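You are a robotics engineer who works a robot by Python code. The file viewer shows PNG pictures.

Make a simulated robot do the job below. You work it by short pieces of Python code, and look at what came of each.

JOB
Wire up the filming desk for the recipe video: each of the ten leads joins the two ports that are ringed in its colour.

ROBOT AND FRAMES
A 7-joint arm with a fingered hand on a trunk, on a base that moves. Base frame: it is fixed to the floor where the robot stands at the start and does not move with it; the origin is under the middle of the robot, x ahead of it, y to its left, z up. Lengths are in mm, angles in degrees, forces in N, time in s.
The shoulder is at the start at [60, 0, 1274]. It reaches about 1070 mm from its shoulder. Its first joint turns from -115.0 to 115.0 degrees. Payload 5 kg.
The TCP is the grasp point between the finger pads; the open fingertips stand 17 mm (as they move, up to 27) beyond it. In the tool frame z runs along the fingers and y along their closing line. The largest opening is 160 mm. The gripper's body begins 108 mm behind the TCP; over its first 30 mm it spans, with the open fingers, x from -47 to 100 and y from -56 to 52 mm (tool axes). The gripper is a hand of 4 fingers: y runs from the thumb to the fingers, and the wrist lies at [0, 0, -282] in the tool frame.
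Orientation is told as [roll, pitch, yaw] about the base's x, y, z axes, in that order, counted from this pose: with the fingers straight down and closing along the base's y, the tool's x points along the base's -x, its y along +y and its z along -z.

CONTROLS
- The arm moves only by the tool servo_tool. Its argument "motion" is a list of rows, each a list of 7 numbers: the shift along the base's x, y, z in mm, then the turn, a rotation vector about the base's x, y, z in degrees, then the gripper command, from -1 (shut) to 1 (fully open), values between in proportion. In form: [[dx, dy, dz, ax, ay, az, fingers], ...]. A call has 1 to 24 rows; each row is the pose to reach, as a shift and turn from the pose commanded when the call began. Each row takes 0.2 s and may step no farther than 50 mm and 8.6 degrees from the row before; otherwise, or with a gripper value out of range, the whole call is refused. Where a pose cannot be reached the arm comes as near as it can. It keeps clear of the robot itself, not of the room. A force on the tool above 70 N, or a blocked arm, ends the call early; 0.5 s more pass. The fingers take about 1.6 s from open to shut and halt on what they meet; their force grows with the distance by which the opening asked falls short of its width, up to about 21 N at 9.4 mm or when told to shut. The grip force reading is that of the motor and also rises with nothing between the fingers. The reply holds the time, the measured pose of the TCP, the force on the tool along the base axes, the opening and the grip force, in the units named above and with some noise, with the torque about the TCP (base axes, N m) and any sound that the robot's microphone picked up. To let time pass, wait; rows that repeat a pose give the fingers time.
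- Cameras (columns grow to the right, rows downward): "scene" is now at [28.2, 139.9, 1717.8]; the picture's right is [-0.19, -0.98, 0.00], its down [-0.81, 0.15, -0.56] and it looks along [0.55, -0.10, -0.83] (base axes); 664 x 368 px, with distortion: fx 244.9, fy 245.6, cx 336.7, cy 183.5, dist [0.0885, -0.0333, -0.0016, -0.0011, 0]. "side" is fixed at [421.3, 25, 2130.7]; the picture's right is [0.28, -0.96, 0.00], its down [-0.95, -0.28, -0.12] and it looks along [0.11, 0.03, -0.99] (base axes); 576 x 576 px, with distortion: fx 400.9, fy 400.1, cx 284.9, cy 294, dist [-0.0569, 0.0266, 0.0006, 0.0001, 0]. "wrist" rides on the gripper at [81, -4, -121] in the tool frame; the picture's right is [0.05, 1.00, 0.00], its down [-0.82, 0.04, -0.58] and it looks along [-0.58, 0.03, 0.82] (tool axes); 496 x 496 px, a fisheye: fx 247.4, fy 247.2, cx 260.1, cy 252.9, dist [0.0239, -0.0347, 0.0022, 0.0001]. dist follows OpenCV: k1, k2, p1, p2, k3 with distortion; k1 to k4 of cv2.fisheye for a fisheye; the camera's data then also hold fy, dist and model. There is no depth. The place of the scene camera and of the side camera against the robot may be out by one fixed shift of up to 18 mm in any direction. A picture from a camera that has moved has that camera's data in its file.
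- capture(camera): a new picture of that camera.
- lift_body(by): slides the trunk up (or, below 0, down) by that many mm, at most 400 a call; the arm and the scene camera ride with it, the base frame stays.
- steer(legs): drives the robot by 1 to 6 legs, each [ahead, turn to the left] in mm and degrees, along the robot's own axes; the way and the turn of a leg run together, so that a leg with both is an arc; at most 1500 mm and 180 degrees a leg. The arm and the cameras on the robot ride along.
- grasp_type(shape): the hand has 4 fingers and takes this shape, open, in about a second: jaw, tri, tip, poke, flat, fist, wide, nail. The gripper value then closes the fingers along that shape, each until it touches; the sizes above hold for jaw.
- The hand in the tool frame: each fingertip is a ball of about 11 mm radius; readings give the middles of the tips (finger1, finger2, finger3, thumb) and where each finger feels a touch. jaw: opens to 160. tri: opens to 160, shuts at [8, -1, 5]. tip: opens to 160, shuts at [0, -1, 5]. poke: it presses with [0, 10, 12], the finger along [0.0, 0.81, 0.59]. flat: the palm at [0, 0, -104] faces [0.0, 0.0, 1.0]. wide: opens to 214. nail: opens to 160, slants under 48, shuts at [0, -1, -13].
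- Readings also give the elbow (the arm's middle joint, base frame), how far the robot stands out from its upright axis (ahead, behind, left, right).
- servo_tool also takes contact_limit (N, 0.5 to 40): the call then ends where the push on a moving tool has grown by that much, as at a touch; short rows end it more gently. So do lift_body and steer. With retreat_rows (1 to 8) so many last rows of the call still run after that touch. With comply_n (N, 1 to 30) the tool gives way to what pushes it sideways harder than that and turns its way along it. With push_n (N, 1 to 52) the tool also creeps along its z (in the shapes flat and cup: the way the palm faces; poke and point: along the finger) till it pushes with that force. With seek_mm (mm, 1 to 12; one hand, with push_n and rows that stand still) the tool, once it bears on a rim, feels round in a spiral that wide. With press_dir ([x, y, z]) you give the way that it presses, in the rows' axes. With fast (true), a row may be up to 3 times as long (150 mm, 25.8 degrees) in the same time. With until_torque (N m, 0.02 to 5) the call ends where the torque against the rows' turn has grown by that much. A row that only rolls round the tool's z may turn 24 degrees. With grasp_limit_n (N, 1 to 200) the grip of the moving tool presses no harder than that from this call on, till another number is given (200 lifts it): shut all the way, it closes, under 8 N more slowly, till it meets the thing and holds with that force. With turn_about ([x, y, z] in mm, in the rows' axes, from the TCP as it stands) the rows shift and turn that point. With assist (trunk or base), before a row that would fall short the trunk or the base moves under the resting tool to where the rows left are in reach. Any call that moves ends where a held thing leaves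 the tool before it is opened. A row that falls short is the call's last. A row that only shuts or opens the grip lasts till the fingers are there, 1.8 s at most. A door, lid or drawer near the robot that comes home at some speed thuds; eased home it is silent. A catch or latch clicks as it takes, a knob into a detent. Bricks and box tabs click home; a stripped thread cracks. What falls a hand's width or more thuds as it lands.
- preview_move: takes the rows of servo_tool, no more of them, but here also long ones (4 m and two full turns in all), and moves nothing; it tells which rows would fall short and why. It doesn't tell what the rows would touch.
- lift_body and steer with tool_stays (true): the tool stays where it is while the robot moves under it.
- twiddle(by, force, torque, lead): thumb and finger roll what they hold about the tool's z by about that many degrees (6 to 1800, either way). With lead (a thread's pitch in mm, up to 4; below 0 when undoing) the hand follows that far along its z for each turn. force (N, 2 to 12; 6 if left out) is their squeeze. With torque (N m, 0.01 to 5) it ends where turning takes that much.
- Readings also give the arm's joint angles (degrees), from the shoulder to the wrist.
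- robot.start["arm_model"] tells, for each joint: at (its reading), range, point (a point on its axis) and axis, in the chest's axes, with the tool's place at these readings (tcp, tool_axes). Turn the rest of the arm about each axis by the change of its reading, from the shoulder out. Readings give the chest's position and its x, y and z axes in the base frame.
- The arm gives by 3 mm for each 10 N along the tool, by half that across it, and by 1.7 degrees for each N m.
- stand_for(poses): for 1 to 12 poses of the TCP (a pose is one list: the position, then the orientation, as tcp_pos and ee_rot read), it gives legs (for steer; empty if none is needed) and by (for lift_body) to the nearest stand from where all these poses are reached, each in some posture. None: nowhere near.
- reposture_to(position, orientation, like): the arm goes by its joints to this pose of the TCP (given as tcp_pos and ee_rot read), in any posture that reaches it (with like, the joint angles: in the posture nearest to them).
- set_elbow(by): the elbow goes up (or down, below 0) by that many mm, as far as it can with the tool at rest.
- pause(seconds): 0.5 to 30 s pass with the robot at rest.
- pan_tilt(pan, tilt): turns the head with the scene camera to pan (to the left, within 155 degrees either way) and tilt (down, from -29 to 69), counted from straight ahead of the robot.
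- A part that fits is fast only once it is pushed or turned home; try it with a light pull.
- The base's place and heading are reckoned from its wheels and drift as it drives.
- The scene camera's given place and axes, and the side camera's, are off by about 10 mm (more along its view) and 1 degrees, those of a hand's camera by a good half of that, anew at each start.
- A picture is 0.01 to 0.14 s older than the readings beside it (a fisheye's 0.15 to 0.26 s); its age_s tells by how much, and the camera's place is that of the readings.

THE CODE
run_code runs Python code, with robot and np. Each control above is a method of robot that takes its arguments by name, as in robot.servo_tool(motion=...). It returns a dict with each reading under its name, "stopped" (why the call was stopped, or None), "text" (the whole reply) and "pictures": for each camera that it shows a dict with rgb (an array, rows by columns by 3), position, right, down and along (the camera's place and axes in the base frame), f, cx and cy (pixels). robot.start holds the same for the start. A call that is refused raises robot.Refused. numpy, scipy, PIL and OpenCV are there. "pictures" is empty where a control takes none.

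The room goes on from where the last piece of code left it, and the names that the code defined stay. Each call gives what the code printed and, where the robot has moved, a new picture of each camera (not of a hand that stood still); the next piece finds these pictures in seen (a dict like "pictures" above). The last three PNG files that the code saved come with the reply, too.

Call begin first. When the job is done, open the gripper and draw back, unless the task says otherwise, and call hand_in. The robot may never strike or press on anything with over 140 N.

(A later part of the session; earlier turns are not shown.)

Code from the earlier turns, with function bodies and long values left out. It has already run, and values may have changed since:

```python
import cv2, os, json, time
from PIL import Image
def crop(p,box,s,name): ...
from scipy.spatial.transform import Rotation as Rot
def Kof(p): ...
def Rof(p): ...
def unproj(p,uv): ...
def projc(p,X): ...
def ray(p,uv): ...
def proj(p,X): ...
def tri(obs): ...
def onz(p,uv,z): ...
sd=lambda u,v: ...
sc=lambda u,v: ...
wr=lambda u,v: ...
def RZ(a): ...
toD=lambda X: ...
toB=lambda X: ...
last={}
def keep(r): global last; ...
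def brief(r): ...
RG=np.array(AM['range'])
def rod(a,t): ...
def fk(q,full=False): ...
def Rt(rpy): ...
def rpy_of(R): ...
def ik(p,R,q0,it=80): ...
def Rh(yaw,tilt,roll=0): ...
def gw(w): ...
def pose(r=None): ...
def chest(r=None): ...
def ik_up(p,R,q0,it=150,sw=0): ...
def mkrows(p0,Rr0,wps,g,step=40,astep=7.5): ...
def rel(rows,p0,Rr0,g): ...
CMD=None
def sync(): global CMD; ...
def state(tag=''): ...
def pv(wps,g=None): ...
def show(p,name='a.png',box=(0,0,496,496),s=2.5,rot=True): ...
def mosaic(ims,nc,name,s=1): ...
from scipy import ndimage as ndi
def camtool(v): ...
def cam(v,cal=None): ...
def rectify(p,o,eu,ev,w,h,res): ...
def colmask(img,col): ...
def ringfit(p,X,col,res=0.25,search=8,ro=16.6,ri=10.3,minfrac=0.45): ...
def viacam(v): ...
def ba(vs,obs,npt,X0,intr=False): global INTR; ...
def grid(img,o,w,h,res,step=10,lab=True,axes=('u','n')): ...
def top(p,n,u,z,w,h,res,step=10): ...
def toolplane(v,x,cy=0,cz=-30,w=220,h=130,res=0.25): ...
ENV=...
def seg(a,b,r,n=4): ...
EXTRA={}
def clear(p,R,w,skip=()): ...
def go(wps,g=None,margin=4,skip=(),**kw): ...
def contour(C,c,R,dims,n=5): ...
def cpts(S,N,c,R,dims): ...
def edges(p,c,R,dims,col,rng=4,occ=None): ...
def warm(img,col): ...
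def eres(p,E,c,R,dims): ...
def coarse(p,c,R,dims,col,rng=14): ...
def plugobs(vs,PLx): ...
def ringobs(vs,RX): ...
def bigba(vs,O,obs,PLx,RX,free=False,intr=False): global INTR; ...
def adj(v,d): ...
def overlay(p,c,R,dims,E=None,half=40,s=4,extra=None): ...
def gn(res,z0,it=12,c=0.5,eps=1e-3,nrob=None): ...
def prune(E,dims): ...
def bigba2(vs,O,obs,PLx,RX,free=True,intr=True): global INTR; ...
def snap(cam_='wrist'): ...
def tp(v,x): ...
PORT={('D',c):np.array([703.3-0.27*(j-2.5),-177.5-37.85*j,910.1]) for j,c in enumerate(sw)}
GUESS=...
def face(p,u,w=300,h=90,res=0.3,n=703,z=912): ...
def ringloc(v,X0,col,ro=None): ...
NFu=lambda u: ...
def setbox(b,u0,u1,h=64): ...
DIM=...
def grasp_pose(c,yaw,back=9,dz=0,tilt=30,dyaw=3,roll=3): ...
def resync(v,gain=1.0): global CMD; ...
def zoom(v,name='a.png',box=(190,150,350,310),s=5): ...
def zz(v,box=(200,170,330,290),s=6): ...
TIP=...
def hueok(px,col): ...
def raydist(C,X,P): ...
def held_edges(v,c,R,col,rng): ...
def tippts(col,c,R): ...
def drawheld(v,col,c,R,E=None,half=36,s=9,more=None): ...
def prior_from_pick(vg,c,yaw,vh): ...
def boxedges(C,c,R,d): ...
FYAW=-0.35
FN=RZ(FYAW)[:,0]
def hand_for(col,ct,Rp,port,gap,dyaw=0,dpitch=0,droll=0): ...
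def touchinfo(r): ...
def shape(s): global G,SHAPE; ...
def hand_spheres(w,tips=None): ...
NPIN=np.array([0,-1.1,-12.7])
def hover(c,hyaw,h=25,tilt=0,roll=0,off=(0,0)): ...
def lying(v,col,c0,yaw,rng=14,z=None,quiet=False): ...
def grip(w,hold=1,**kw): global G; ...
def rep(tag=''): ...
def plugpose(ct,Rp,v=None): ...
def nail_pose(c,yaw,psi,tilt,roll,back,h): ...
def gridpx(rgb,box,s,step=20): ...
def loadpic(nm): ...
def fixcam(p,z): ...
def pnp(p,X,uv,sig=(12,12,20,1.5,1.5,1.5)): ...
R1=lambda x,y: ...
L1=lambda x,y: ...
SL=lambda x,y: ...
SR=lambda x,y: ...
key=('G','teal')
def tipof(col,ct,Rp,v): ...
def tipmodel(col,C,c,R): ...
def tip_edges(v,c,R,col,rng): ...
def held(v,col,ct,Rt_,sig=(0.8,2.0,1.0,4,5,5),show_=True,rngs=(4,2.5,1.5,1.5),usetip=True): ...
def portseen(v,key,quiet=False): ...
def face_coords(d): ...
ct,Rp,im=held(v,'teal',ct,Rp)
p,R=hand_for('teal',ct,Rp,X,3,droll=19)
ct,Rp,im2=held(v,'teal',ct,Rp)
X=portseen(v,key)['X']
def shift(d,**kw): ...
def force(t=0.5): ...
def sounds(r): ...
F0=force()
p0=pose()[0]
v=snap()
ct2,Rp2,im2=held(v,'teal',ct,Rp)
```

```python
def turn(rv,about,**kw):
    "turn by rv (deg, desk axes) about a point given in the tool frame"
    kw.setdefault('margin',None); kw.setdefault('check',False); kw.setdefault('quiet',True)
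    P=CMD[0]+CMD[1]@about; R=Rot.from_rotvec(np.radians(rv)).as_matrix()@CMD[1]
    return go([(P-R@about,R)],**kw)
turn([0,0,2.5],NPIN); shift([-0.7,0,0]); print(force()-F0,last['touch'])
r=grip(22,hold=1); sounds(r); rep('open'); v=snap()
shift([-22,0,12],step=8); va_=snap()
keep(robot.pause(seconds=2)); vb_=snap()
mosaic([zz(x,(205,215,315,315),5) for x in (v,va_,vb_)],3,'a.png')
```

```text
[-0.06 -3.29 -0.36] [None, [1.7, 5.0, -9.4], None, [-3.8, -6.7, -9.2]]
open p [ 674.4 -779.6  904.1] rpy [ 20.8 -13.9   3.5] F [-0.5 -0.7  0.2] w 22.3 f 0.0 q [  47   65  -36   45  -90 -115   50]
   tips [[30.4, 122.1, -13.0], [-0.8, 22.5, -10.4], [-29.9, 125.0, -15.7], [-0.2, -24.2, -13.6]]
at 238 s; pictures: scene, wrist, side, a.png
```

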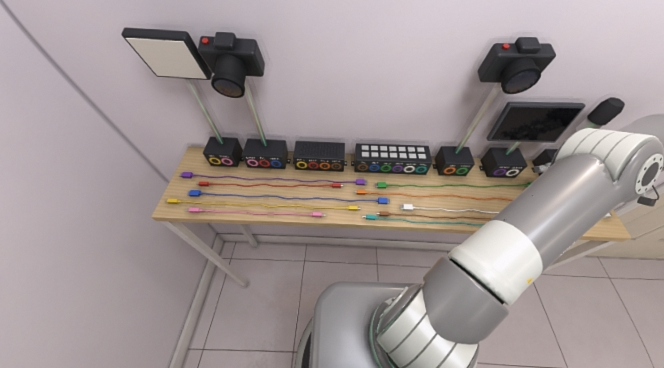

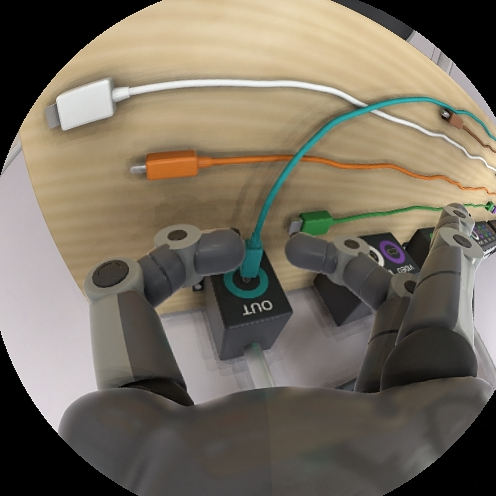

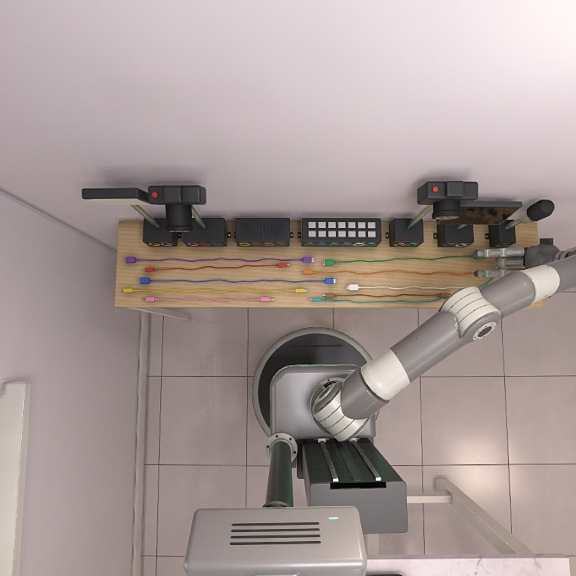

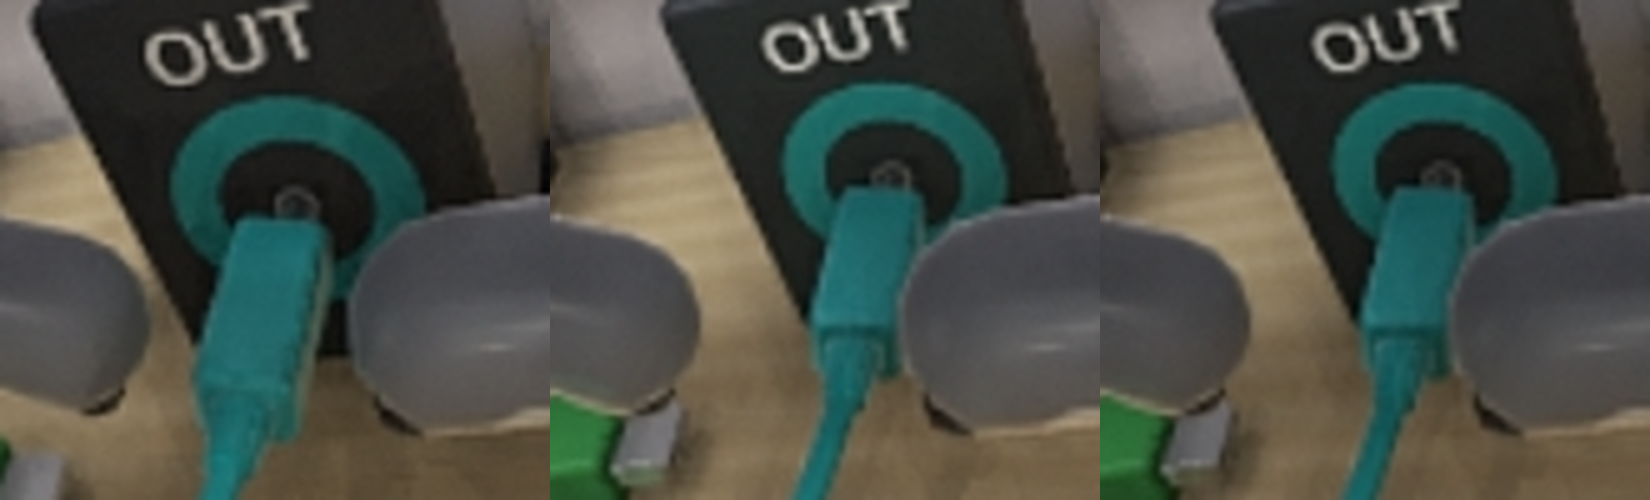

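```python
resync(vb_,1); X=PORT[key].copy()
go([(CMD[0]+[-15,0,35],CMD[1]),(np.array([625,-782,965.]),Rh(3,25,6))],margin=1)
shape('tip')
TPIN=np.array([0,-1,5.])
def push_pose(X,behind,up=1.0,tilt=30,roll=7,yaw=2):
    R=Rh(FYAW+yaw,tilt,roll); m=X-FN*behind+[0,0,up]; return m-R@TPIN,R
p,R=push_pose(X,52,up=30); go([(p,R)],g=gw(14),hold=4); v=snap(); resync(v); state()
def seated(v,col,X,out0,roll0=0,show_=True):
    "pose of a plug in its socket; returns how far the body stands off the face"
    d=DIM[col]; c=X-FN*(d[0]/2+out0); R=RZ(FYAW)@Rot.from_euler('x',roll0,degrees=True).as_matrix()
    def W(z):
        R2=RZ(FYAW)@Rot.from_euler('xyz',[roll0+z[1],z[2],z[3]],degrees=True).as_matrix(); return X-R2[:,0]*(d[0]/2+out0+z[0])+RZ(FYAW)@[0,z[4],z[5]],R2
    z=np.zeros(6)
    for rng in(5,3,2,1.5):
        E=held_edges(v,*W(z),col,rng); n=len(E['S']); z=gn(lambda z_:np.r_[eres(v,E,*W(z_),d),z_/[5,8,3,4,.3,.3]],z,nrob=n,it=6).x
    if show_: print(col,'stands off',round(out0+z[0],1),'roll,pitch,yaw',(z[1:4]+[roll0,0,0]).round(1),'dy,dz',z[4:].round(1),'n',n)
    return out0+z[0],W(z),drawheld(v,col,*W(z),E)
f=portseen(v,key); X=f['X'] if f else X
out,W_,im=seated(v,'teal',X,8,19)
mosaic([im],1,'a.png')
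```

```text
p [ 644.5 -781.   944.5] rpy [  7.5 -29.9   1. ] F [ 0.1 -0.   0.1] w 45.7 f 0.1 q [ 37  49 -46  80 -86 -90  16]
ring [ 700.2 -781.8  909.5] r 17.1 n 63 Xr [ 699.7 -781.9  909.8]
teal stands off 8.2 roll,pitch,yaw [26.9 -3.3 -1.1] dy,dz [0.1 0.1] n 73
at 242 s; pictures: scene, wrist, side, a.png
```

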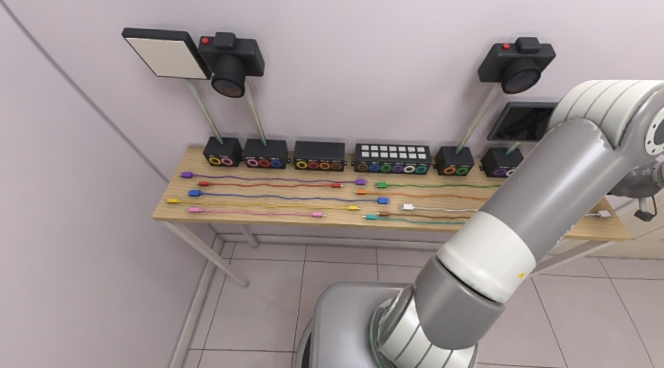

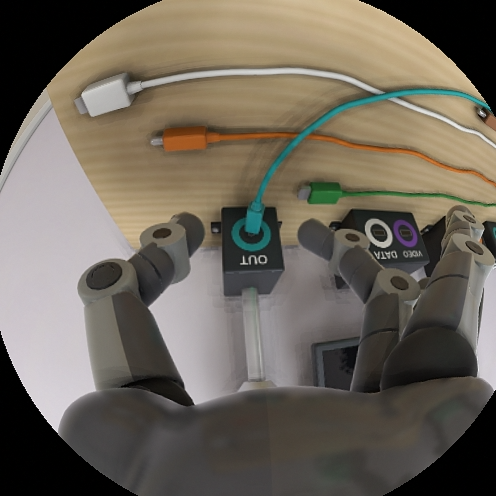

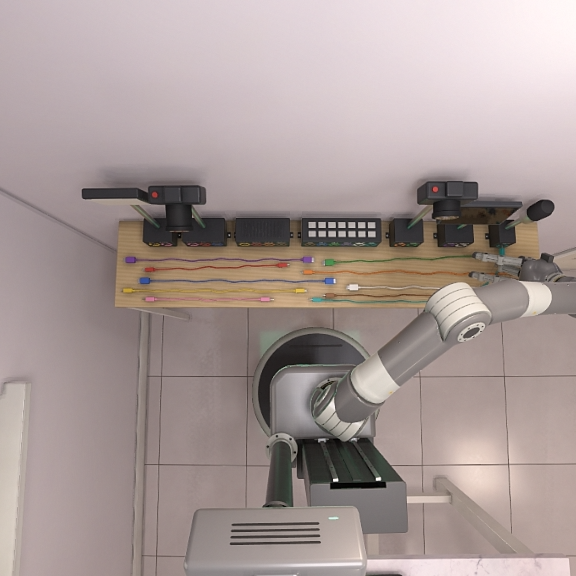

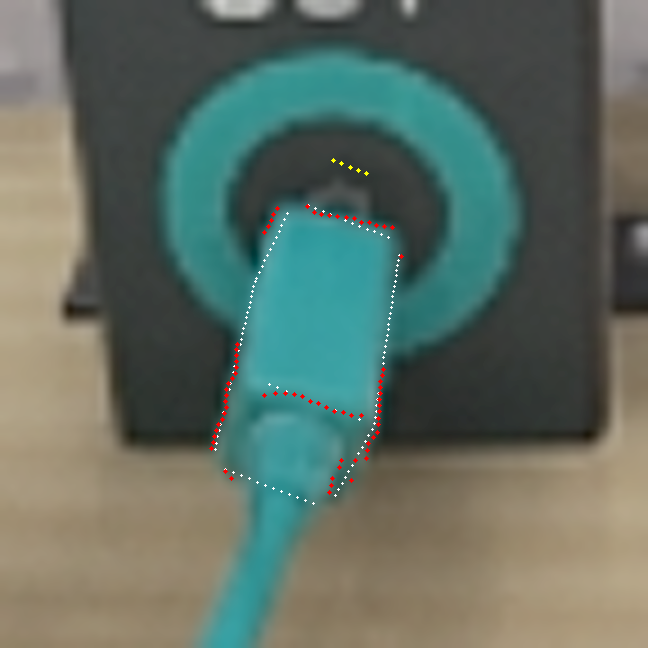

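```python
def setw(w):
    grip(w,hold=0)
    for i in range(4):
        if abs(last['grip_width']-w)<2.5 or last['finger_force']>1: break
        keep(robot.pause(seconds=0.5))
setw(14)
p,R=push_pose(X,50,up=-1,yaw=4,roll=5); go([(p,R)],step=10,margin=1); v=snap(); resync(v,0.7)
p,R=push_pose(X,49,up=-1,yaw=4,roll=5); go([(p,R)],margin=1); setw(7.5); v=snap(); rep(); F0=force(); p0=pose()[0]
ims=[zz(v,(205,200,315,300),5)]
for k in range(20):
    r=shift([1.2,0,0],hold=1); sounds(r); F=force()-F0; sounds(last); print(k+1,face_coords(pose()[0]-p0),F,last['grip_width'],last['finger_force'],[int(t is not None) for t in last.get('touch') or []])
    if F[0]<-12: break
v=snap(); ims.append(zz(v,(205,200,315,300),5)); rep(); print(last['text'])
mosaic(ims,2,'a.png')
```

```text
p [ 649.6 -780.8  911.9] rpy [  5.1 -30.2   3.6] F [-0.3  0.1 -0. ] w 7.1 f 0.0 q [ 36  51 -45  82 -85 -86  10]
   tips [[29.4, 119.9, -9.9], [-0.6, 12.2, 6.3], [-29.6, 116.8, -8.1], [-0.1, -16.2, 3.6]]
1 [ 0.07 -0.12 -0.2 ] [-0.04 -0.29 -0.14] 8.7 0.0 []
2 [2.72 0.79 0.5 ] [ 0.18  0.22 -0.45] 8.7 0.0 []
3 [ 3.34 -1.05  0.3 ] [ 0.04  0.18 -0.24] 8.7 0.0 []
4 [ 4.99 -1.83  0.6 ] [ 0.12  0.2  -0.47] 8.7 0.0 []
5 [ 5.4  -2.57 -0.7 ] [-0.13 -0.03  0.04] 7.9 0.2 []
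6 [ 5.73 -1.41 -0.3 ] [-0.45 -0.15 -0.13] 8.6 0.1 [0, 1, 0, 1]
7 [ 6.53 -2.26  0.2 ] [-1.17  0.28  0.41] 8.6 0.1 [0, 1, 0, 1]
8 [ 9.03 -2.97  0.5 ] [-1.53  0.52 -0.34] 7.5 0.0 [0, 1, 0, 1]
9 [ 9.42 -3.08  0.4 ] [-2.45  0.56 -0.26] 8.3 0.0 [0, 1, 0, 1]
10 [11.01 -1.14  1.  ] [-2.9   0.51 -0.1 ] 7.5 0.0 [0, 1, 0, 1]
11 [12.64 -1.6   0.7 ] [-1.3  -0.22  0.05] 6.4 0.1 [0, 1, 0, 1]
12 [13.03 -1.71  0.6 ] [-1.72 -0.1  -0.35] 8.1 0.1 [0, 1, 0, 1]
13 [14.23 -1.12  1.1 ] [-1.2  -0.01  0.07] 7.5 0.0 [0, 1, 0, 1]
14 [15.03 -1.97  0.9 ] [-2.31 -0.13 -0.15] 7.3 0.1 [0, 1, 0, 1]
15 [17.42 -0.15  1.  ] [-1.51  0.23 -0.1 ] 7.9 0.0 [0, 1, 0, 1]
16 [17.78 -0.36  1.  ] [-2.3   0.01  0.12] 7.9 0.1 [0, 1, 0, 1]
17 [19.03 -0.71  1.7 ] [-2.33 -0.16  0.26] 6.7 0.0 [0, 1, 0, 1]
18 [20.68 -1.49  0.5 ] [-1.35 -0.2  -0.13] 8.1 0.0 [0, 1, 0, 1]
19 [22.64 -1.53  2.2 ] [-2.08 -0.36 -0.06] 8.0 0.0 [0, 1, 0, 1]
20 [22.75 -1.87  1.8 ] [-2.62  0.03 -0.41] 7.3 0.0 [0, 1, 0, 1]
 p [ 672.6 -782.9  913.6] rpy [  5.1 -30.2   3.6] F [-2.2  0.2 -0.1] w 6.9 f 0.0 q [ 36  52 -45  79 -85 -86  13]
   tips [[29.7, 124.7, -15.0], [0.3, 14.1, 6.9], [-29.8, 124.7, -15.2], [0.6, -17.2, 3.9]]
   f2 at [1.0, 6.1, 6.3] rel [ 0.7 -8.  -0.6] world [ 674.2 -776.2  908.1]
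   th at [-0.7, -6.4, 4.5] rel [-1.3 10.8  0.6] world [ 676.1 -788.7  909.6]
clock: 270.8
tcp_pos: [863.9, -564.8, 913.6]
ee_rot: [5.1, -30.2, 19.8]
wrist_force: [-1.8, -0.4, -0.2]
mean force: [-2.21, -0.42, -0.11]
moment: [0.0, 0.0, 0.01]
grip_width: 6.9
finger_force: 0.0
shape: tip
fingertips: [[29.7, 124.7, -15.0], [0.3, 14.1, 6.9], [-29.8, 124.7, -15.2], [0.6, -17.2, 3.9]]
touch: [-, [1.0, 6.1, 6.3], -, [-0.7, -6.4, 4.5]]
joint angles: [36.0, 52.3, -44.6, 78.9, -85.1, -85.8, 12.6]
elbow: [586.5, -301.7, 1297.9]
trunk travel left (down, up): [-693.0, 297.0]
robot x, y, heading: [231.3, -187.4, 17.0]
stands out: [519.0, 302.0, 345.0, 635.0]
chest position: [232.0, -185.6, 1084.0]
chest axes: [[0.957, 0.2901, 0.0001], [-0.2901, 0.957, 0.0001], [-0.0001, -0.0002, 1.0]]
head pan, tilt: [0.0, 55.1]
at 271 s; pictures: scene, wrist, side, a.png
```

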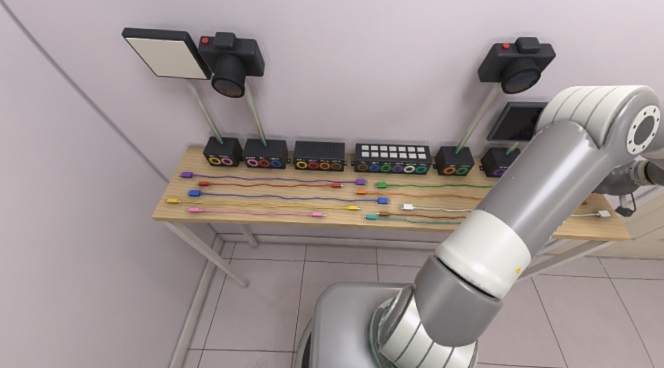

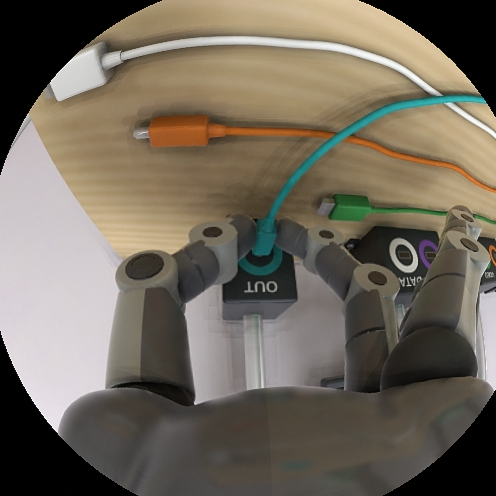

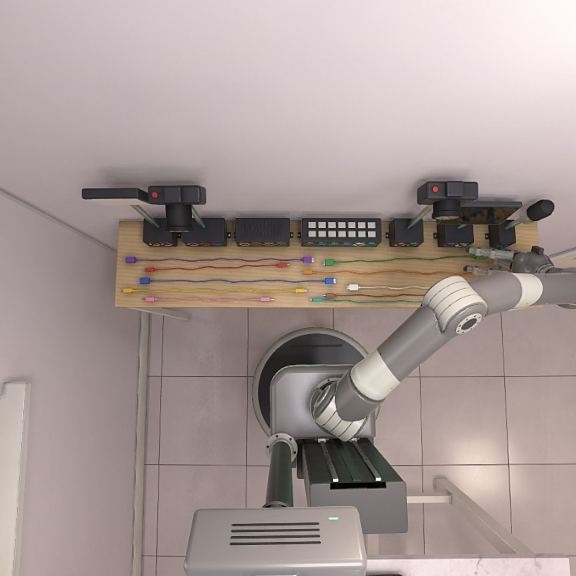

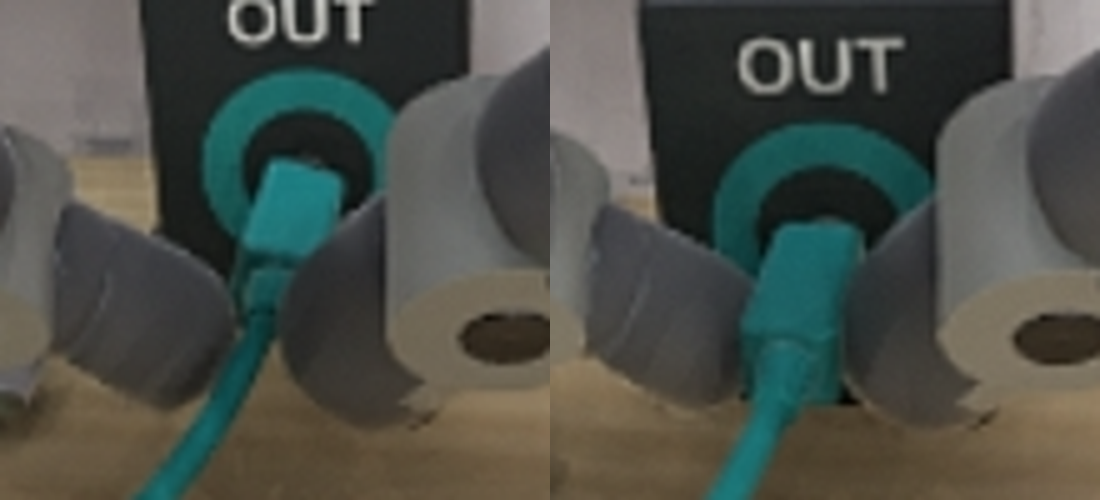

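```python
setw(16); v=snap(); resync(v,0.7); f=portseen(v,key)
out,W_,im=seated(v,'teal',X,8,15)
p,R=push_pose(X,28+out+6,up=-0.5,yaw=7,roll=5); go([(p,R)],step=6,margin=0)
grip(0,hold=2,grasp_limit_n=200); v=snap(); rep(); F0=force(); p0=pose()[0]
ims=[im[::2,::2],cv2.resize(zz(v,(205,200,305,300),5),(324,324))]
for k in range(14):
    r=shift([1.2,0,0],hold=1); sounds(r); F=force()-F0; sounds(last); print(k+1,face_coords(pose()[0]-p0),F,last['grip_width'],last['finger_force'],[int(t is not None) for t in last.get('touch') or []])
    if F[0]<-12: break
v=snap(); ims.append(cv2.resize(zz(v,(205,200,305,300),5),(324,324))); rep()
mosaic(ims,3,'a.png',1.6)
```

```text
ring [ 700.2 -781.8  910. ] r 17.0 n 34 Xr [ 700.7 -781.7  909.8]
teal stands off 5.2 roll,pitch,yaw [ 9.6 -3.6 -2.4] dy,dz [0.5 0.2] n 63
 p [ 657.9 -783.   914.4] rpy [  4.9 -30.2   6.2] F [-1.5 -1.6 -0.2] w 2.8 f 21.0 q [ 37  52 -44  79 -85 -88  10]
   tips [[29.7, 96.0, 4.0], [-0.2, 8.5, 5.6], [-29.5, 98.1, 4.1], [0.6, -13.4, 3.0]]
   f2 at [-1.4, 1.9, 5.7] rel [-1.2 -6.6  0.1] world [ 661.6 -780.2  910.3]
   th at [-2.5, -6.3, 6.3] rel [-3.1  7.1  3.3] world [ 664.1 -788.1  909.8]
1 [0.18 0.26 0.1 ] [-2.6  -0.98  0.07] 2.7 21.0 [0, 1, 0, 1]
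2 [0.56 0.15 0.  ] [-3.81 -0.31  0.  ] 2.8 20.8 [0, 1, 0, 1]
3 [ 0.84  1.11 -1.2 ] [-4.4  -0.48  0.11] 2.8 21.4 [0, 1, 0, 1]
4 [ 1.22  1.01 -1.3 ] [-5.67 -0.92 -0.33] 2.8 20.7 [0, 1, 0, 1]
5 [ 1.69 -0.27 -1.1 ] [-7.24 -0.14  0.21] 2.8 20.9 [0, 1, 0, 1]
6 [ 2.65  0.18 -0.5 ] [-9.09 -0.1  -0.1 ] 3.0 21.0 [0, 1, 0, 1]
7 [ 3.1  -0.05 -0.6 ] [-10.69   0.49  -0.14] 3.0 20.8 [0, 1, 0, 1]
heard: snap
   !! heard: snap
8 [ 5.86  0.52 -0.8 ] [-7.07  0.47 -0.33] 2.8 21.7 [0, 1, 0, 1]
9 [8.13 0.09 0.  ] [-9.06  0.86 -0.07] 2.9 20.9 [0, 1, 0, 1]
10 [ 8.23  0.06 -0.1 ] [-10.44   0.85  -0.18] 2.9 21.2 [0, 1, 0, 1]
11 [ 8.3  -0.06 -0.2 ] [-11.69   0.47   0.16] 2.9 21.3 [0, 1, 0, 1]
12 [ 8.37 -0.19 -0.2 ] [-13.74   1.25  -0.18] 2.9 20.7 [0, 1, 0, 1]
 p [ 666.2 -783.3  914.2] rpy [  5.1 -29.8   6.3] F [-15.5  -0.1  -0.2] w 2.9 f 20.6 q [ 37  53 -44  78 -86 -88  12]
   tips [[29.7, 94.7, 4.8], [-0.2, 8.5, 5.6], [-29.7, 96.0, 5.0], [-0.4, -12.2, 3.2]]
   f2 at [-2.9, 2.1, 4.6] rel [-2.7 -6.4 -1. ] world [ 670.6 -780.3  911.8]
   th at [-4.3, -8.1, 5.8] rel [-3.9  4.1  2.6] world [ 674.  -790.   910.7]
at 289 s; pictures: scene, wrist, side, a.png
```

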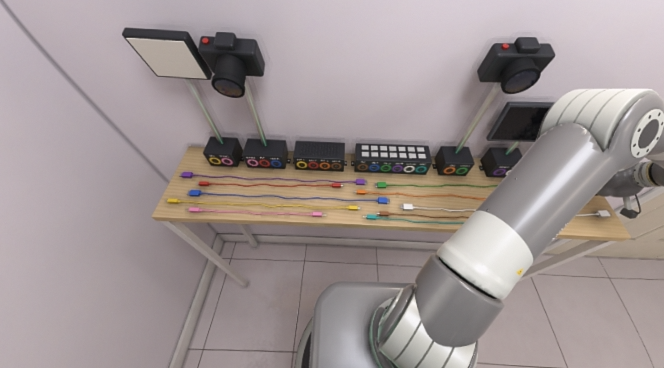

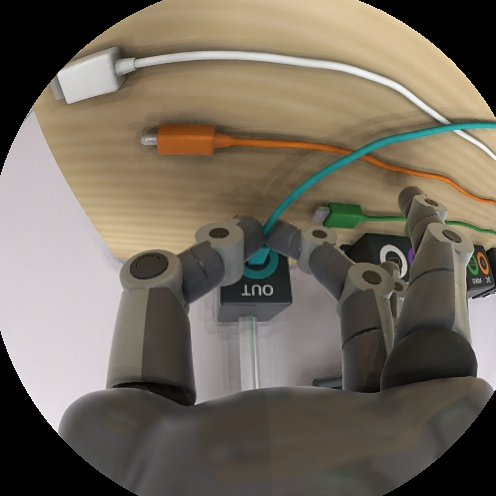

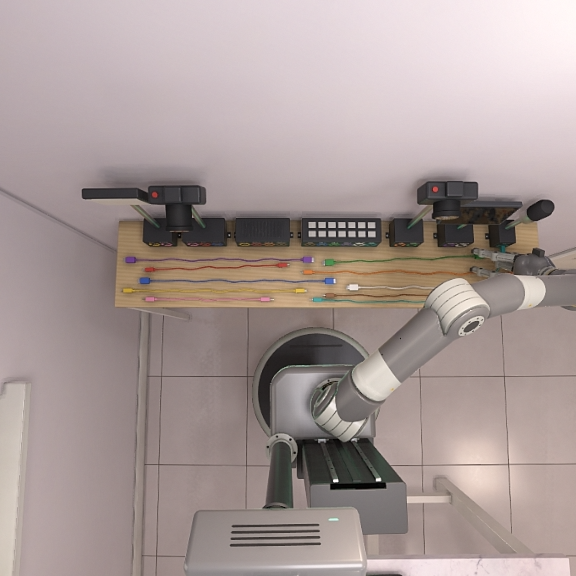

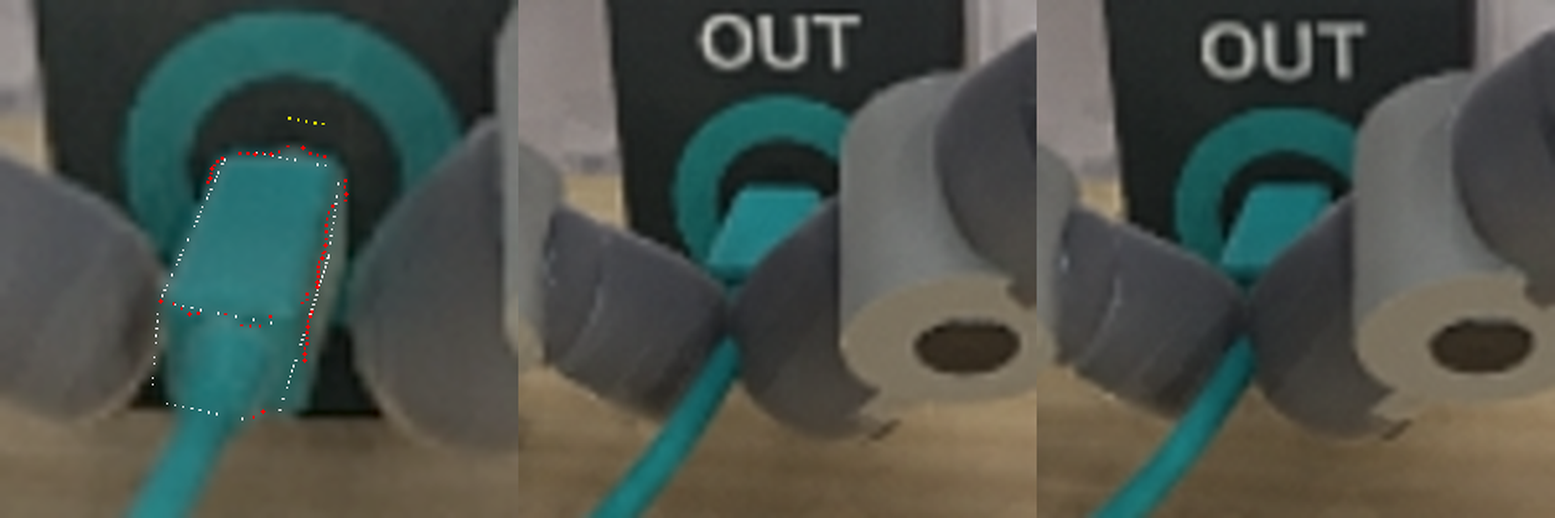

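```python
shift([-7,0,0],step=2,hold=1); F=force(); pA_=pose()[0]; print(F)
for k in range(5):
    r=shift([-1,0,0],hold=1); sounds(r); F=force(); print(face_coords(pose()[0]-pA_),F)
    if F[0]>2.5: break
shift([1.5,0,0]); setw(20); shift([-8,0,30],step=10); v=snap(); resync(v); f=portseen(v,key)
out,W_,im=seated(v,'teal',f['X'],1,5)
go([(np.array([650,-800,940.]),Rh(25,10,5))],g=gw(60),hold=2); v2=snap(); f2=portseen(v2,key); out,W_,im2=seated(v2,'teal',f2['X'],1,5)
mosaic([im,im2],2,'a.png')
```

```text
[-4.95 -1.4   0.11]
[-0.12 -0.07  0.4 ] [-3.3  -0.41 -0.06]
[-1.35  0.38 -0.3 ] [-1.7   0.38 -0.14]
[-1.62  0.88 -0.6 ] [ 1.57 -1.45 -0.12]
[-1.75  1.53 -1.1 ] [ 2.64 -0.62 -0.2 ]
ring [ 700.2 -782.1  909.5] r 17.16 n 35 Xr [ 699.  -782.4  910.2]
teal stands off 1.2 roll,pitch,yaw [-4.5  1.1 -0. ] dy,dz [-0.  0.] n 39
ring [ 700.2 -781.9  909.6] r 17.05 n 62 Xr [ 700.2 -781.9  909.6]
teal stands off -0.2 roll,pitch,yaw [-4.1 -0.3 -0.3] dy,dz [-0.1 -0. ] n 72
at 300 s; pictures: scene, wrist, side, a.png
```

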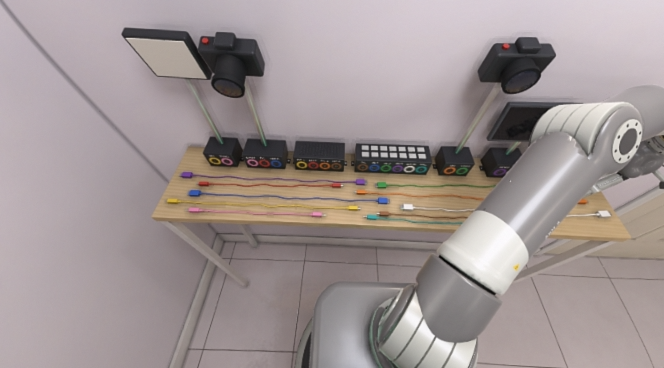

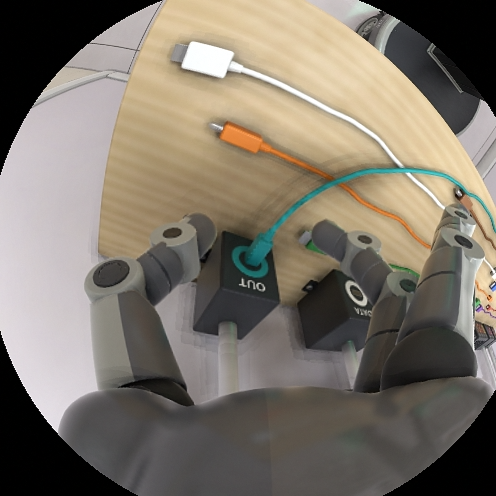

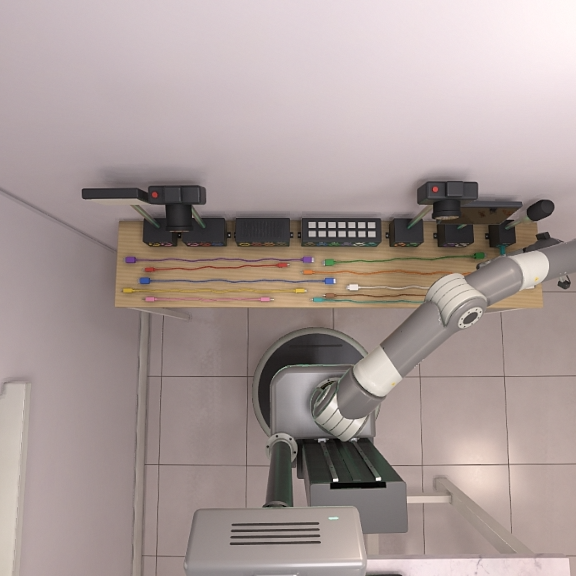

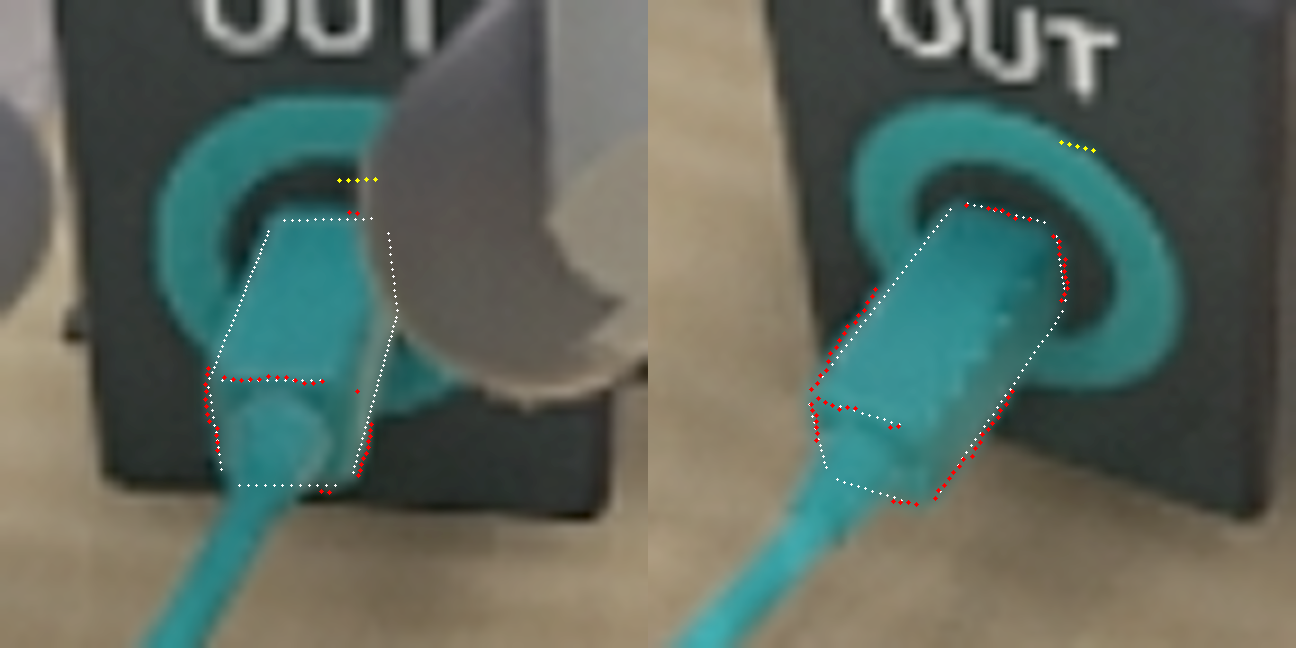

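```python
for k in ('teal','pink','orange','brown','red','yellow'): DIM[k]=[28,11.7,11.7]
for k in ('green','blue','purple'): DIM[k]=[28,18,12]
DIM['white']=[28,17,12]
DONE={key}
def mark(key):
    DONE.add(key); X=PORT[key]; d=DIM[key[1]]
    EXTRA['p'+key[0]+key[1]]=([X[0]-28,X[1]-d[1]/2,X[2]-6],[X[0],X[1]+d[1]/2,X[2]+6]); EXTRA['r'+key[0]+key[1]]=([X[0]-35,X[1]-3.3,X[2]-3.3],[X[0]-28,X[1]+3.3,X[2]+3.3])
mark(key)
def stitch(vs,u0,u1,n0=495,n1=715,res=0.6,z=885):
    W=int((u1-u0)/res);H=int((n1-n0)/res); U,N=np.meshgrid(u1-(np.arange(W)+.5)*res,n1-(np.arange(H)+.5)*res); X=np.c_[N.ravel(),U.ravel(),np.full(U.size,z)]
    out=np.zeros((H,W,3),np.uint8); best=np.full((H,W),1e9)
    for v in vs:
        uv=proj(v,X).reshape(H,W,2).astype(np.float32); im=cv2.remap(v['rgb'],uv[...,0],uv[...,1],cv2.INTER_CUBIC)
        h=v['w']*1.3/2+8
        ok=(np.hypot(uv[...,0]-260,uv[...,1]-252)<252)&(uv[...,0]>2)&(uv[...,0]<493)&(uv[...,1]>2)&((uv[...,1]<188)|((np.abs(uv[...,0]-262)<h)&(uv[...,1]<330)))
        s=np.where(ok,np.abs(U-v['position'][1]),1e9); k=s<best; out[k]=im[k]; best[k]=s[k]
    return grid(out,((u0+u1)/2,(n0+n1)/2),W*res,H*res,res,20)
def survey(us,n=635,z=975,tilt=15):
    vs=[]
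    for u in us:
        try: go([((n,u,z),Rh(0,tilt))],g=gw(130)); vs.append(snap())
        except RuntimeError as e: print(u,e)
    return vs
resync(v2)
go([((630,-790,970),Rh(10,12))],g=gw(130))
SV=survey([-790,-660,-530,-400,-270,-140,-10,120,250,330]); state()
Image.fromarray(np.vstack([stitch(SV,-230,460,res=0.45),stitch(SV,-920,-230,res=0.45)])).save('a.png')
```

```text
p [636.1 330.5 975.1] rpy [  0.  -15.1   0. ] F [-0.1  0.1  0.1] w 130.4 f 0.0 q [ -95   62  -75   71 -104  -86  146]
at 317 s; pictures: scene, wrist, side, a.png
```

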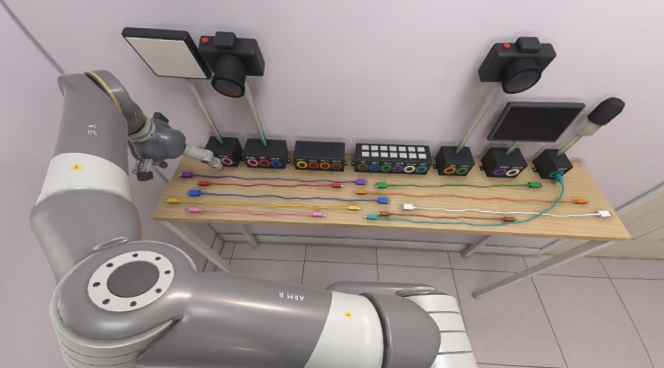

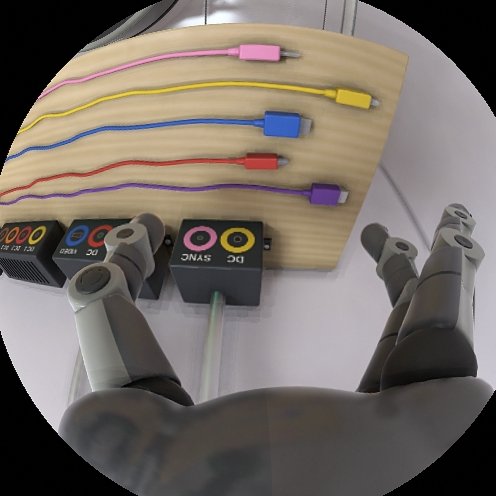

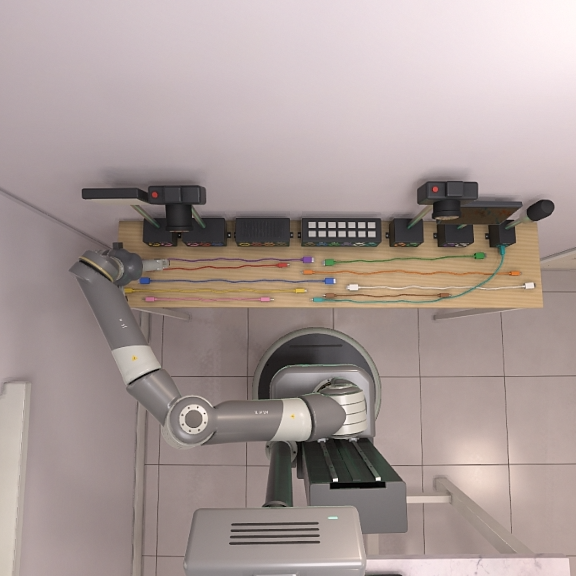

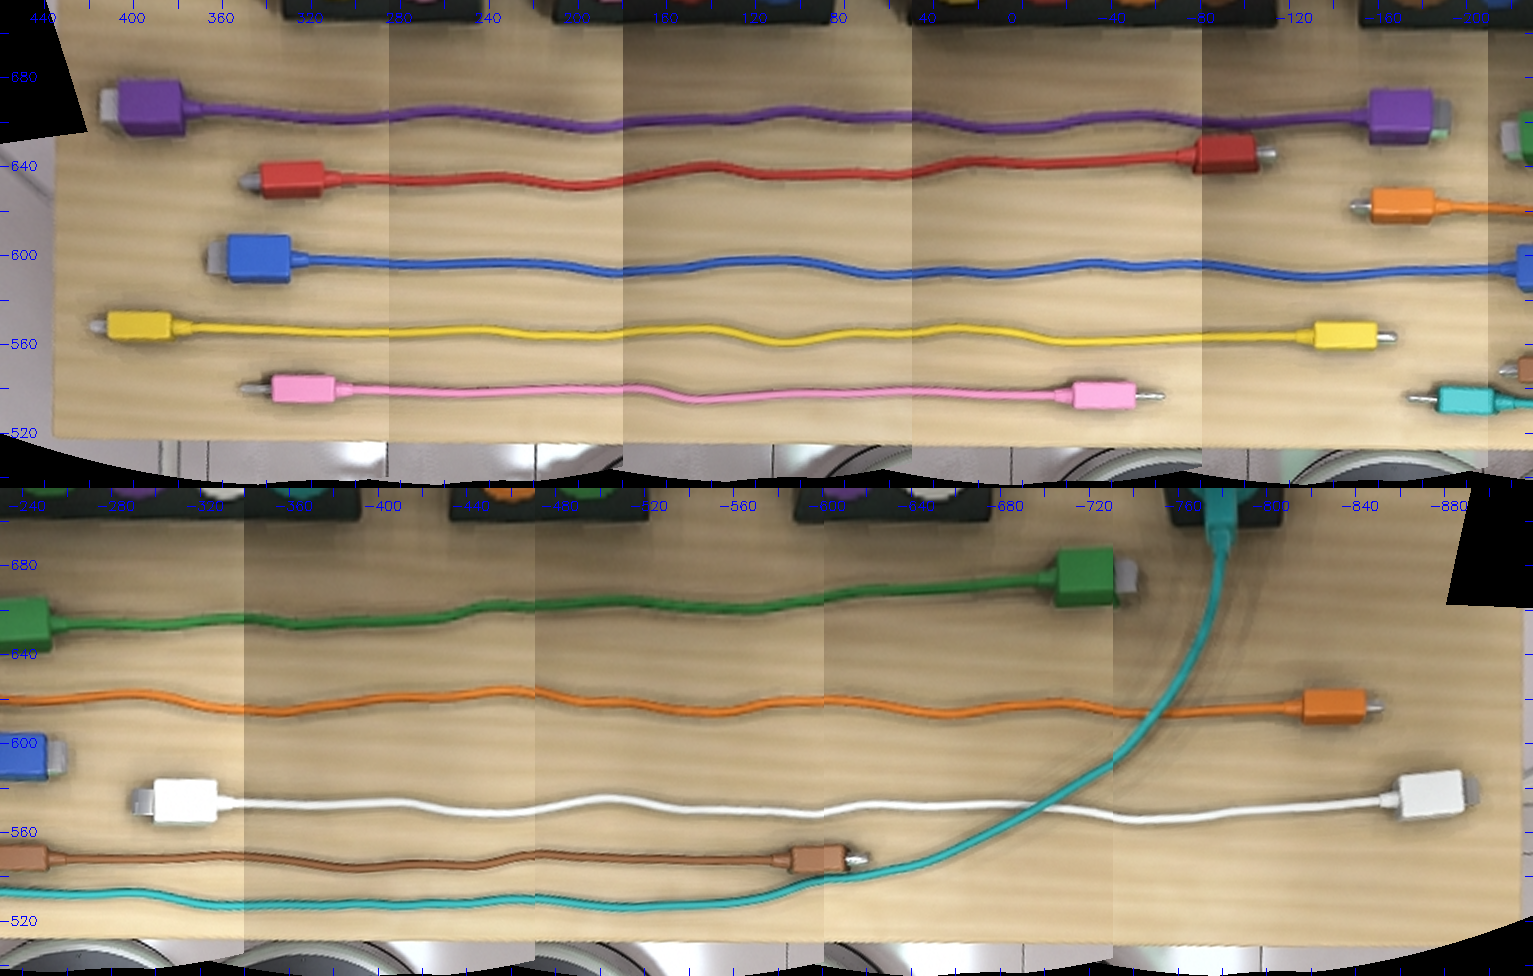

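```python
for k in [k for k in GUESS if k[0] in 'ABC']:
    ob=[];xs=[]
    for v in SV:
        if abs(v['tcp'][1]-GUESS[k])>130: continue
        f=ringloc(v,np.array([NFu(GUESS[k]),GUESS[k],910]),k[1])
        if f and f['n']>45: ob.append((v,f['uv'])); xs.append(f['X']); print('  ',k,f['X'],f['Xr'].round(1),f['n'])
    if xs: PORT[k]=np.mean(xs,0)
PLUG={}
for nm,c0,yaw in [('purple L',(665,392),90),('red L',(633,329),90),('blue L',(598,343),90),('yellow L',(568,397),90),('pink L',(540,323),90),('pink R',(537,-37),-90),('yellow R',(563,-146),-90),('red R',(645,-92),-90),('purple R',(662,-170),-90),('orange L',(622,-171),90),('teal L',(535,-200),90),('blue R',(593,-237),-90),('green L',(653,-238),90),('brown L',(547,-238),90),('white L',(573,-312),90)]:
    v=min(SV,key=lambda v:abs(v['tcp'][1]-c0[1]))
    try: c,y,_=lying(v,nm.split()[0],c0,yaw,rng=6); PLUG[nm]=(c,y)
    except Exception as e: print(nm,e)
```

```text
('A', 'yellow') [706.76 305.95 910.86] [707.9 306.3 909.8] 72
   ('A', 'yellow') [706.76 307.99 911.23] [707.7 307.9 910.4] 72
   ('A', 'pink') [706.53 268.24 910.49] [707.6 268.4 909.5] 72
   ('A', 'pink') [706.53 270.23 910.92] [707.6 269.9 909.9] 72
   ('B', 'pink') [706.03 185.62 910.8 ] [708.  186.4 909. ] 72
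   ('B', 'pink') [706.03 185.84 910.2 ] [706.7 185.6 909.6] 72
   ('B', 'red') [705.8  148.06 910.53] [707.2 148.3 909.2] 72
   ('B', 'blue') [705.57 110.42 910.34] [706.7 110.4 909.2] 72
   ('C', 'yellow') [705.06  25.74 910.66] [706.4  26.1 909.4] 72
   ('C', 'yellow') [705.06  26.31 910.26] [706.9  25.4 908.6] 46
   ('C', 'red') [704.84 -11.87 910.6 ] [705.2 -11.9 910.2] 72
   ('C', 'orange') [704.61 -51.79 911.  ] [706.3 -50.9 909.4] 68
   ('C', 'orange') [704.61 -49.76 910.48] [705.7 -50.  909.5] 72
   ('C', 'brown') [704.38 -89.36 910.63] [704.2 -89.4 910.8] 72
   ('C', 'brown') [704.38 -87.38 910.31] [704.1 -87.3 910.6] 72
purple lying at [664.7 390.2 886.5] yaw 89.8 cover 0.76 n 52 med 0.1
red lying at [633.  328.3 886.4] yaw 91.8 cover 0.8 n 47 med 0.17
blue lying at [597.6 342.5 886.5] yaw 89.2 cover 0.87 n 52 med 0.13
yellow lying at [567.4 394.7 886.4] yaw 88.8 cover 0.81 n 47 med 0.4
pink lying at [539.6 323.1 886.4] yaw 90.0 cover 0.87 n 47 med 0.47
pink lying at [536.6 -35.9 886.4] yaw -90.3 cover 0.81 n 42 med 0.43
yellow lying at [ 562.7 -145.   886.4] yaw -90.7 cover 0.77 n 39 med 0.24
red lying at [644.6 -91.1 886.4] yaw -88.3 cover 0.8 n 40 med 0.13
purple lying at [ 660.8 -169.2  886.5] yaw -90.5 cover 0.72 n 52 med 0.15
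orange lying at [ 621.1 -171.9  886.4] yaw 90.1 cover 0.72 n 40 med 0.22
teal lying at [ 534.1 -202.4  886.4] yaw 87.6 cover 0.83 n 40 med 0.35
blue lying at [ 593.2 -238.   886.5] yaw -90.2 cover 0.82 n 45 med 0.08
green lying at [ 651.4 -239.7  886.5] yaw 92.4 cover 0.77 n 52 med 0.13
brown lying at [ 549.4 -238.9  886.4] yaw 89.5 cover 0.76 n 41 med 0.48
white lying at [ 573.3 -311.8  886.5] yaw 89.5 cover 0.93 n 43 med 0.3
at 317 s; pictures: none, as the robot has not moved
```

```python
NFu=lambda u:703.6+0.0073*(u+272); FYAW=-0.42; FN=RZ(FYAW)[:,0]
for k,u in {('A','yellow'):307,('A','pink'):269,('B','pink'):185.8,('B','red'):148,('B','blue'):110.3,('C','yellow'):26,('C','red'):-12,('C','orange'):-50,('C','brown'):-88}.items(): PORT[k]=np.array([0,u,909.7])
for k in PORT: PORT[k][0]=NFu(PORT[k][1])
setbox('A',243,333);setbox('B',84,212);setbox('C',-114,52);setbox('D',-393,-152,68);setbox('E',-521,-432);setbox('F',-677,-588);setbox('G',-808,-757)
ENV['table']=([513,-912,855],[810,436,880.5])
_hs=hand_spheres
def hand_spheres(w,tips=None):
    S=_hs(w,tips)
    for nm in('f1','f3'):   # the nail of an idle finger
        t=S[nm][0,:3]; d=t-S[nm][4,:3]; d/=np.linalg.norm(d); n=np.array([0,d[2],-d[1]])
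        S[nm]=np.r_[S[nm],[[*(t+d*7.5+n*8+[sx*6.5,0,0]),1.5] for sx in(-1,1)]]
    return S
def clear_all(p,R,w,tips=None):
    out={}
    for k,s in hand_spheres(w,tips).items():
        X=p+s[:,:3]@R.T
        for e,(lo,hi) in {**ENV,**EXTRA}.items():
            q=np.maximum(np.array(lo)-X,X-np.array(hi)); d=(np.linalg.norm(np.maximum(q,0),axis=1)+np.minimum(q.max(1),0)-s[:,3]).min()
            if d<12: out[k,e]=round(float(d),1)
    return dict(sorted(out.items(),key=lambda t:t[1])[:5])
def postures(p,R,yawhint=0):
    cp,cR=chest(); d=cR.T@(np.array(p)-cp); Rl=cR.T@R; a=-np.degrees(np.arctan2(d[1],d[0]-60)); res=[]
    for sw_ in(-50,-25,0,25,50):
        for q5,q6 in((-20,60),(-150,-60)):
            q,e=ik_up(d,Rl,[a+0.6*sw_,35,sw_,100,q5,q6,0],sw=sw_); q=(q+180)%360-180
            if e<1: res.append((sw_,int(np.sign(q[5])),q))
    return res
def margin_q(q): return min(np.minimum(q-RG[:,0],RG[:,1]-q)[[0,1,2,4,5,6]].min(),abs(q[5])*1.5)
c,yaw=PLUG['pink R']
pp_,Rr=nail_pose(c,yaw,18,5,0.5,6,25)
for o in postures(pp_,Rr): print(o[0],o[1],o[2].round(0),round(margin_q(o[2])))
print()
for o in postures([675,186,905],Rh(6,5,28)): print(o[0],o[1],o[2].round(0),round(margin_q(o[2])))
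print(pv([((560,200,960),Rh(-20,8)),(pp_+[0,0,30],Rr),(pp_,Rr)]))
```

```text
-50 1 [-84.  13. -50. 132.  -5.  48.  -0.] 28
-50 -1 [ -84.   13.  -50.  132. -160.  -48. -155.] 4
-25 1 [-61.   9. -25. 132. -14.  48.   8.] 27
-25 -1 [ -61.    9.  -25.  132. -169.  -48. -147.] -5
0 1 [-37.   8.   0. 132. -20.  48.  13.] 26
0 -1 [ -37.    8.    0.  132. -175.  -48. -141.] -11
25 1 [-14.   9.  25. 132. -26.  49.  19.] 27
25 -1 [ -14.    9.   25.  132.  180.  -49. -136.] -16
50 1 [  9.  13.  50. 132. -35.  51.  26.] 31
50 -1 [   9.   13.   50.  132.  172.  -51. -128.] -8

-50 1 [ -72.   39.  -50.  106.   56.   63. -131.] 40
-50 -1 [-72.  39. -50. 106. -90. -63.  83.] 40
-25 1 [ -53.   31.  -25.  106.   45.   49. -120.] 49
-25 -1 [ -53.   31.  -25.  106. -109.  -49.   86.] 49
0 1 [ -33.   29.   -0.  106.   32.   40. -107.] 47
0 -1 [ -33.   29.   -0.  106. -127.  -40.   94.] 37
25 1 [-13.  31.  25. 106.  12.  34. -89.] 49
25 -1 [ -13.   31.   25.  106. -151.  -34.  108.] 13
50 1 [  5.  39.  50. 106. -22.  33. -61.] 49
50 -1 [  5.  39.  50. 106. 174. -33. 136.] -10
(12, 'every row is in reach')
at 317 s; pictures: scene, wrist, side
```

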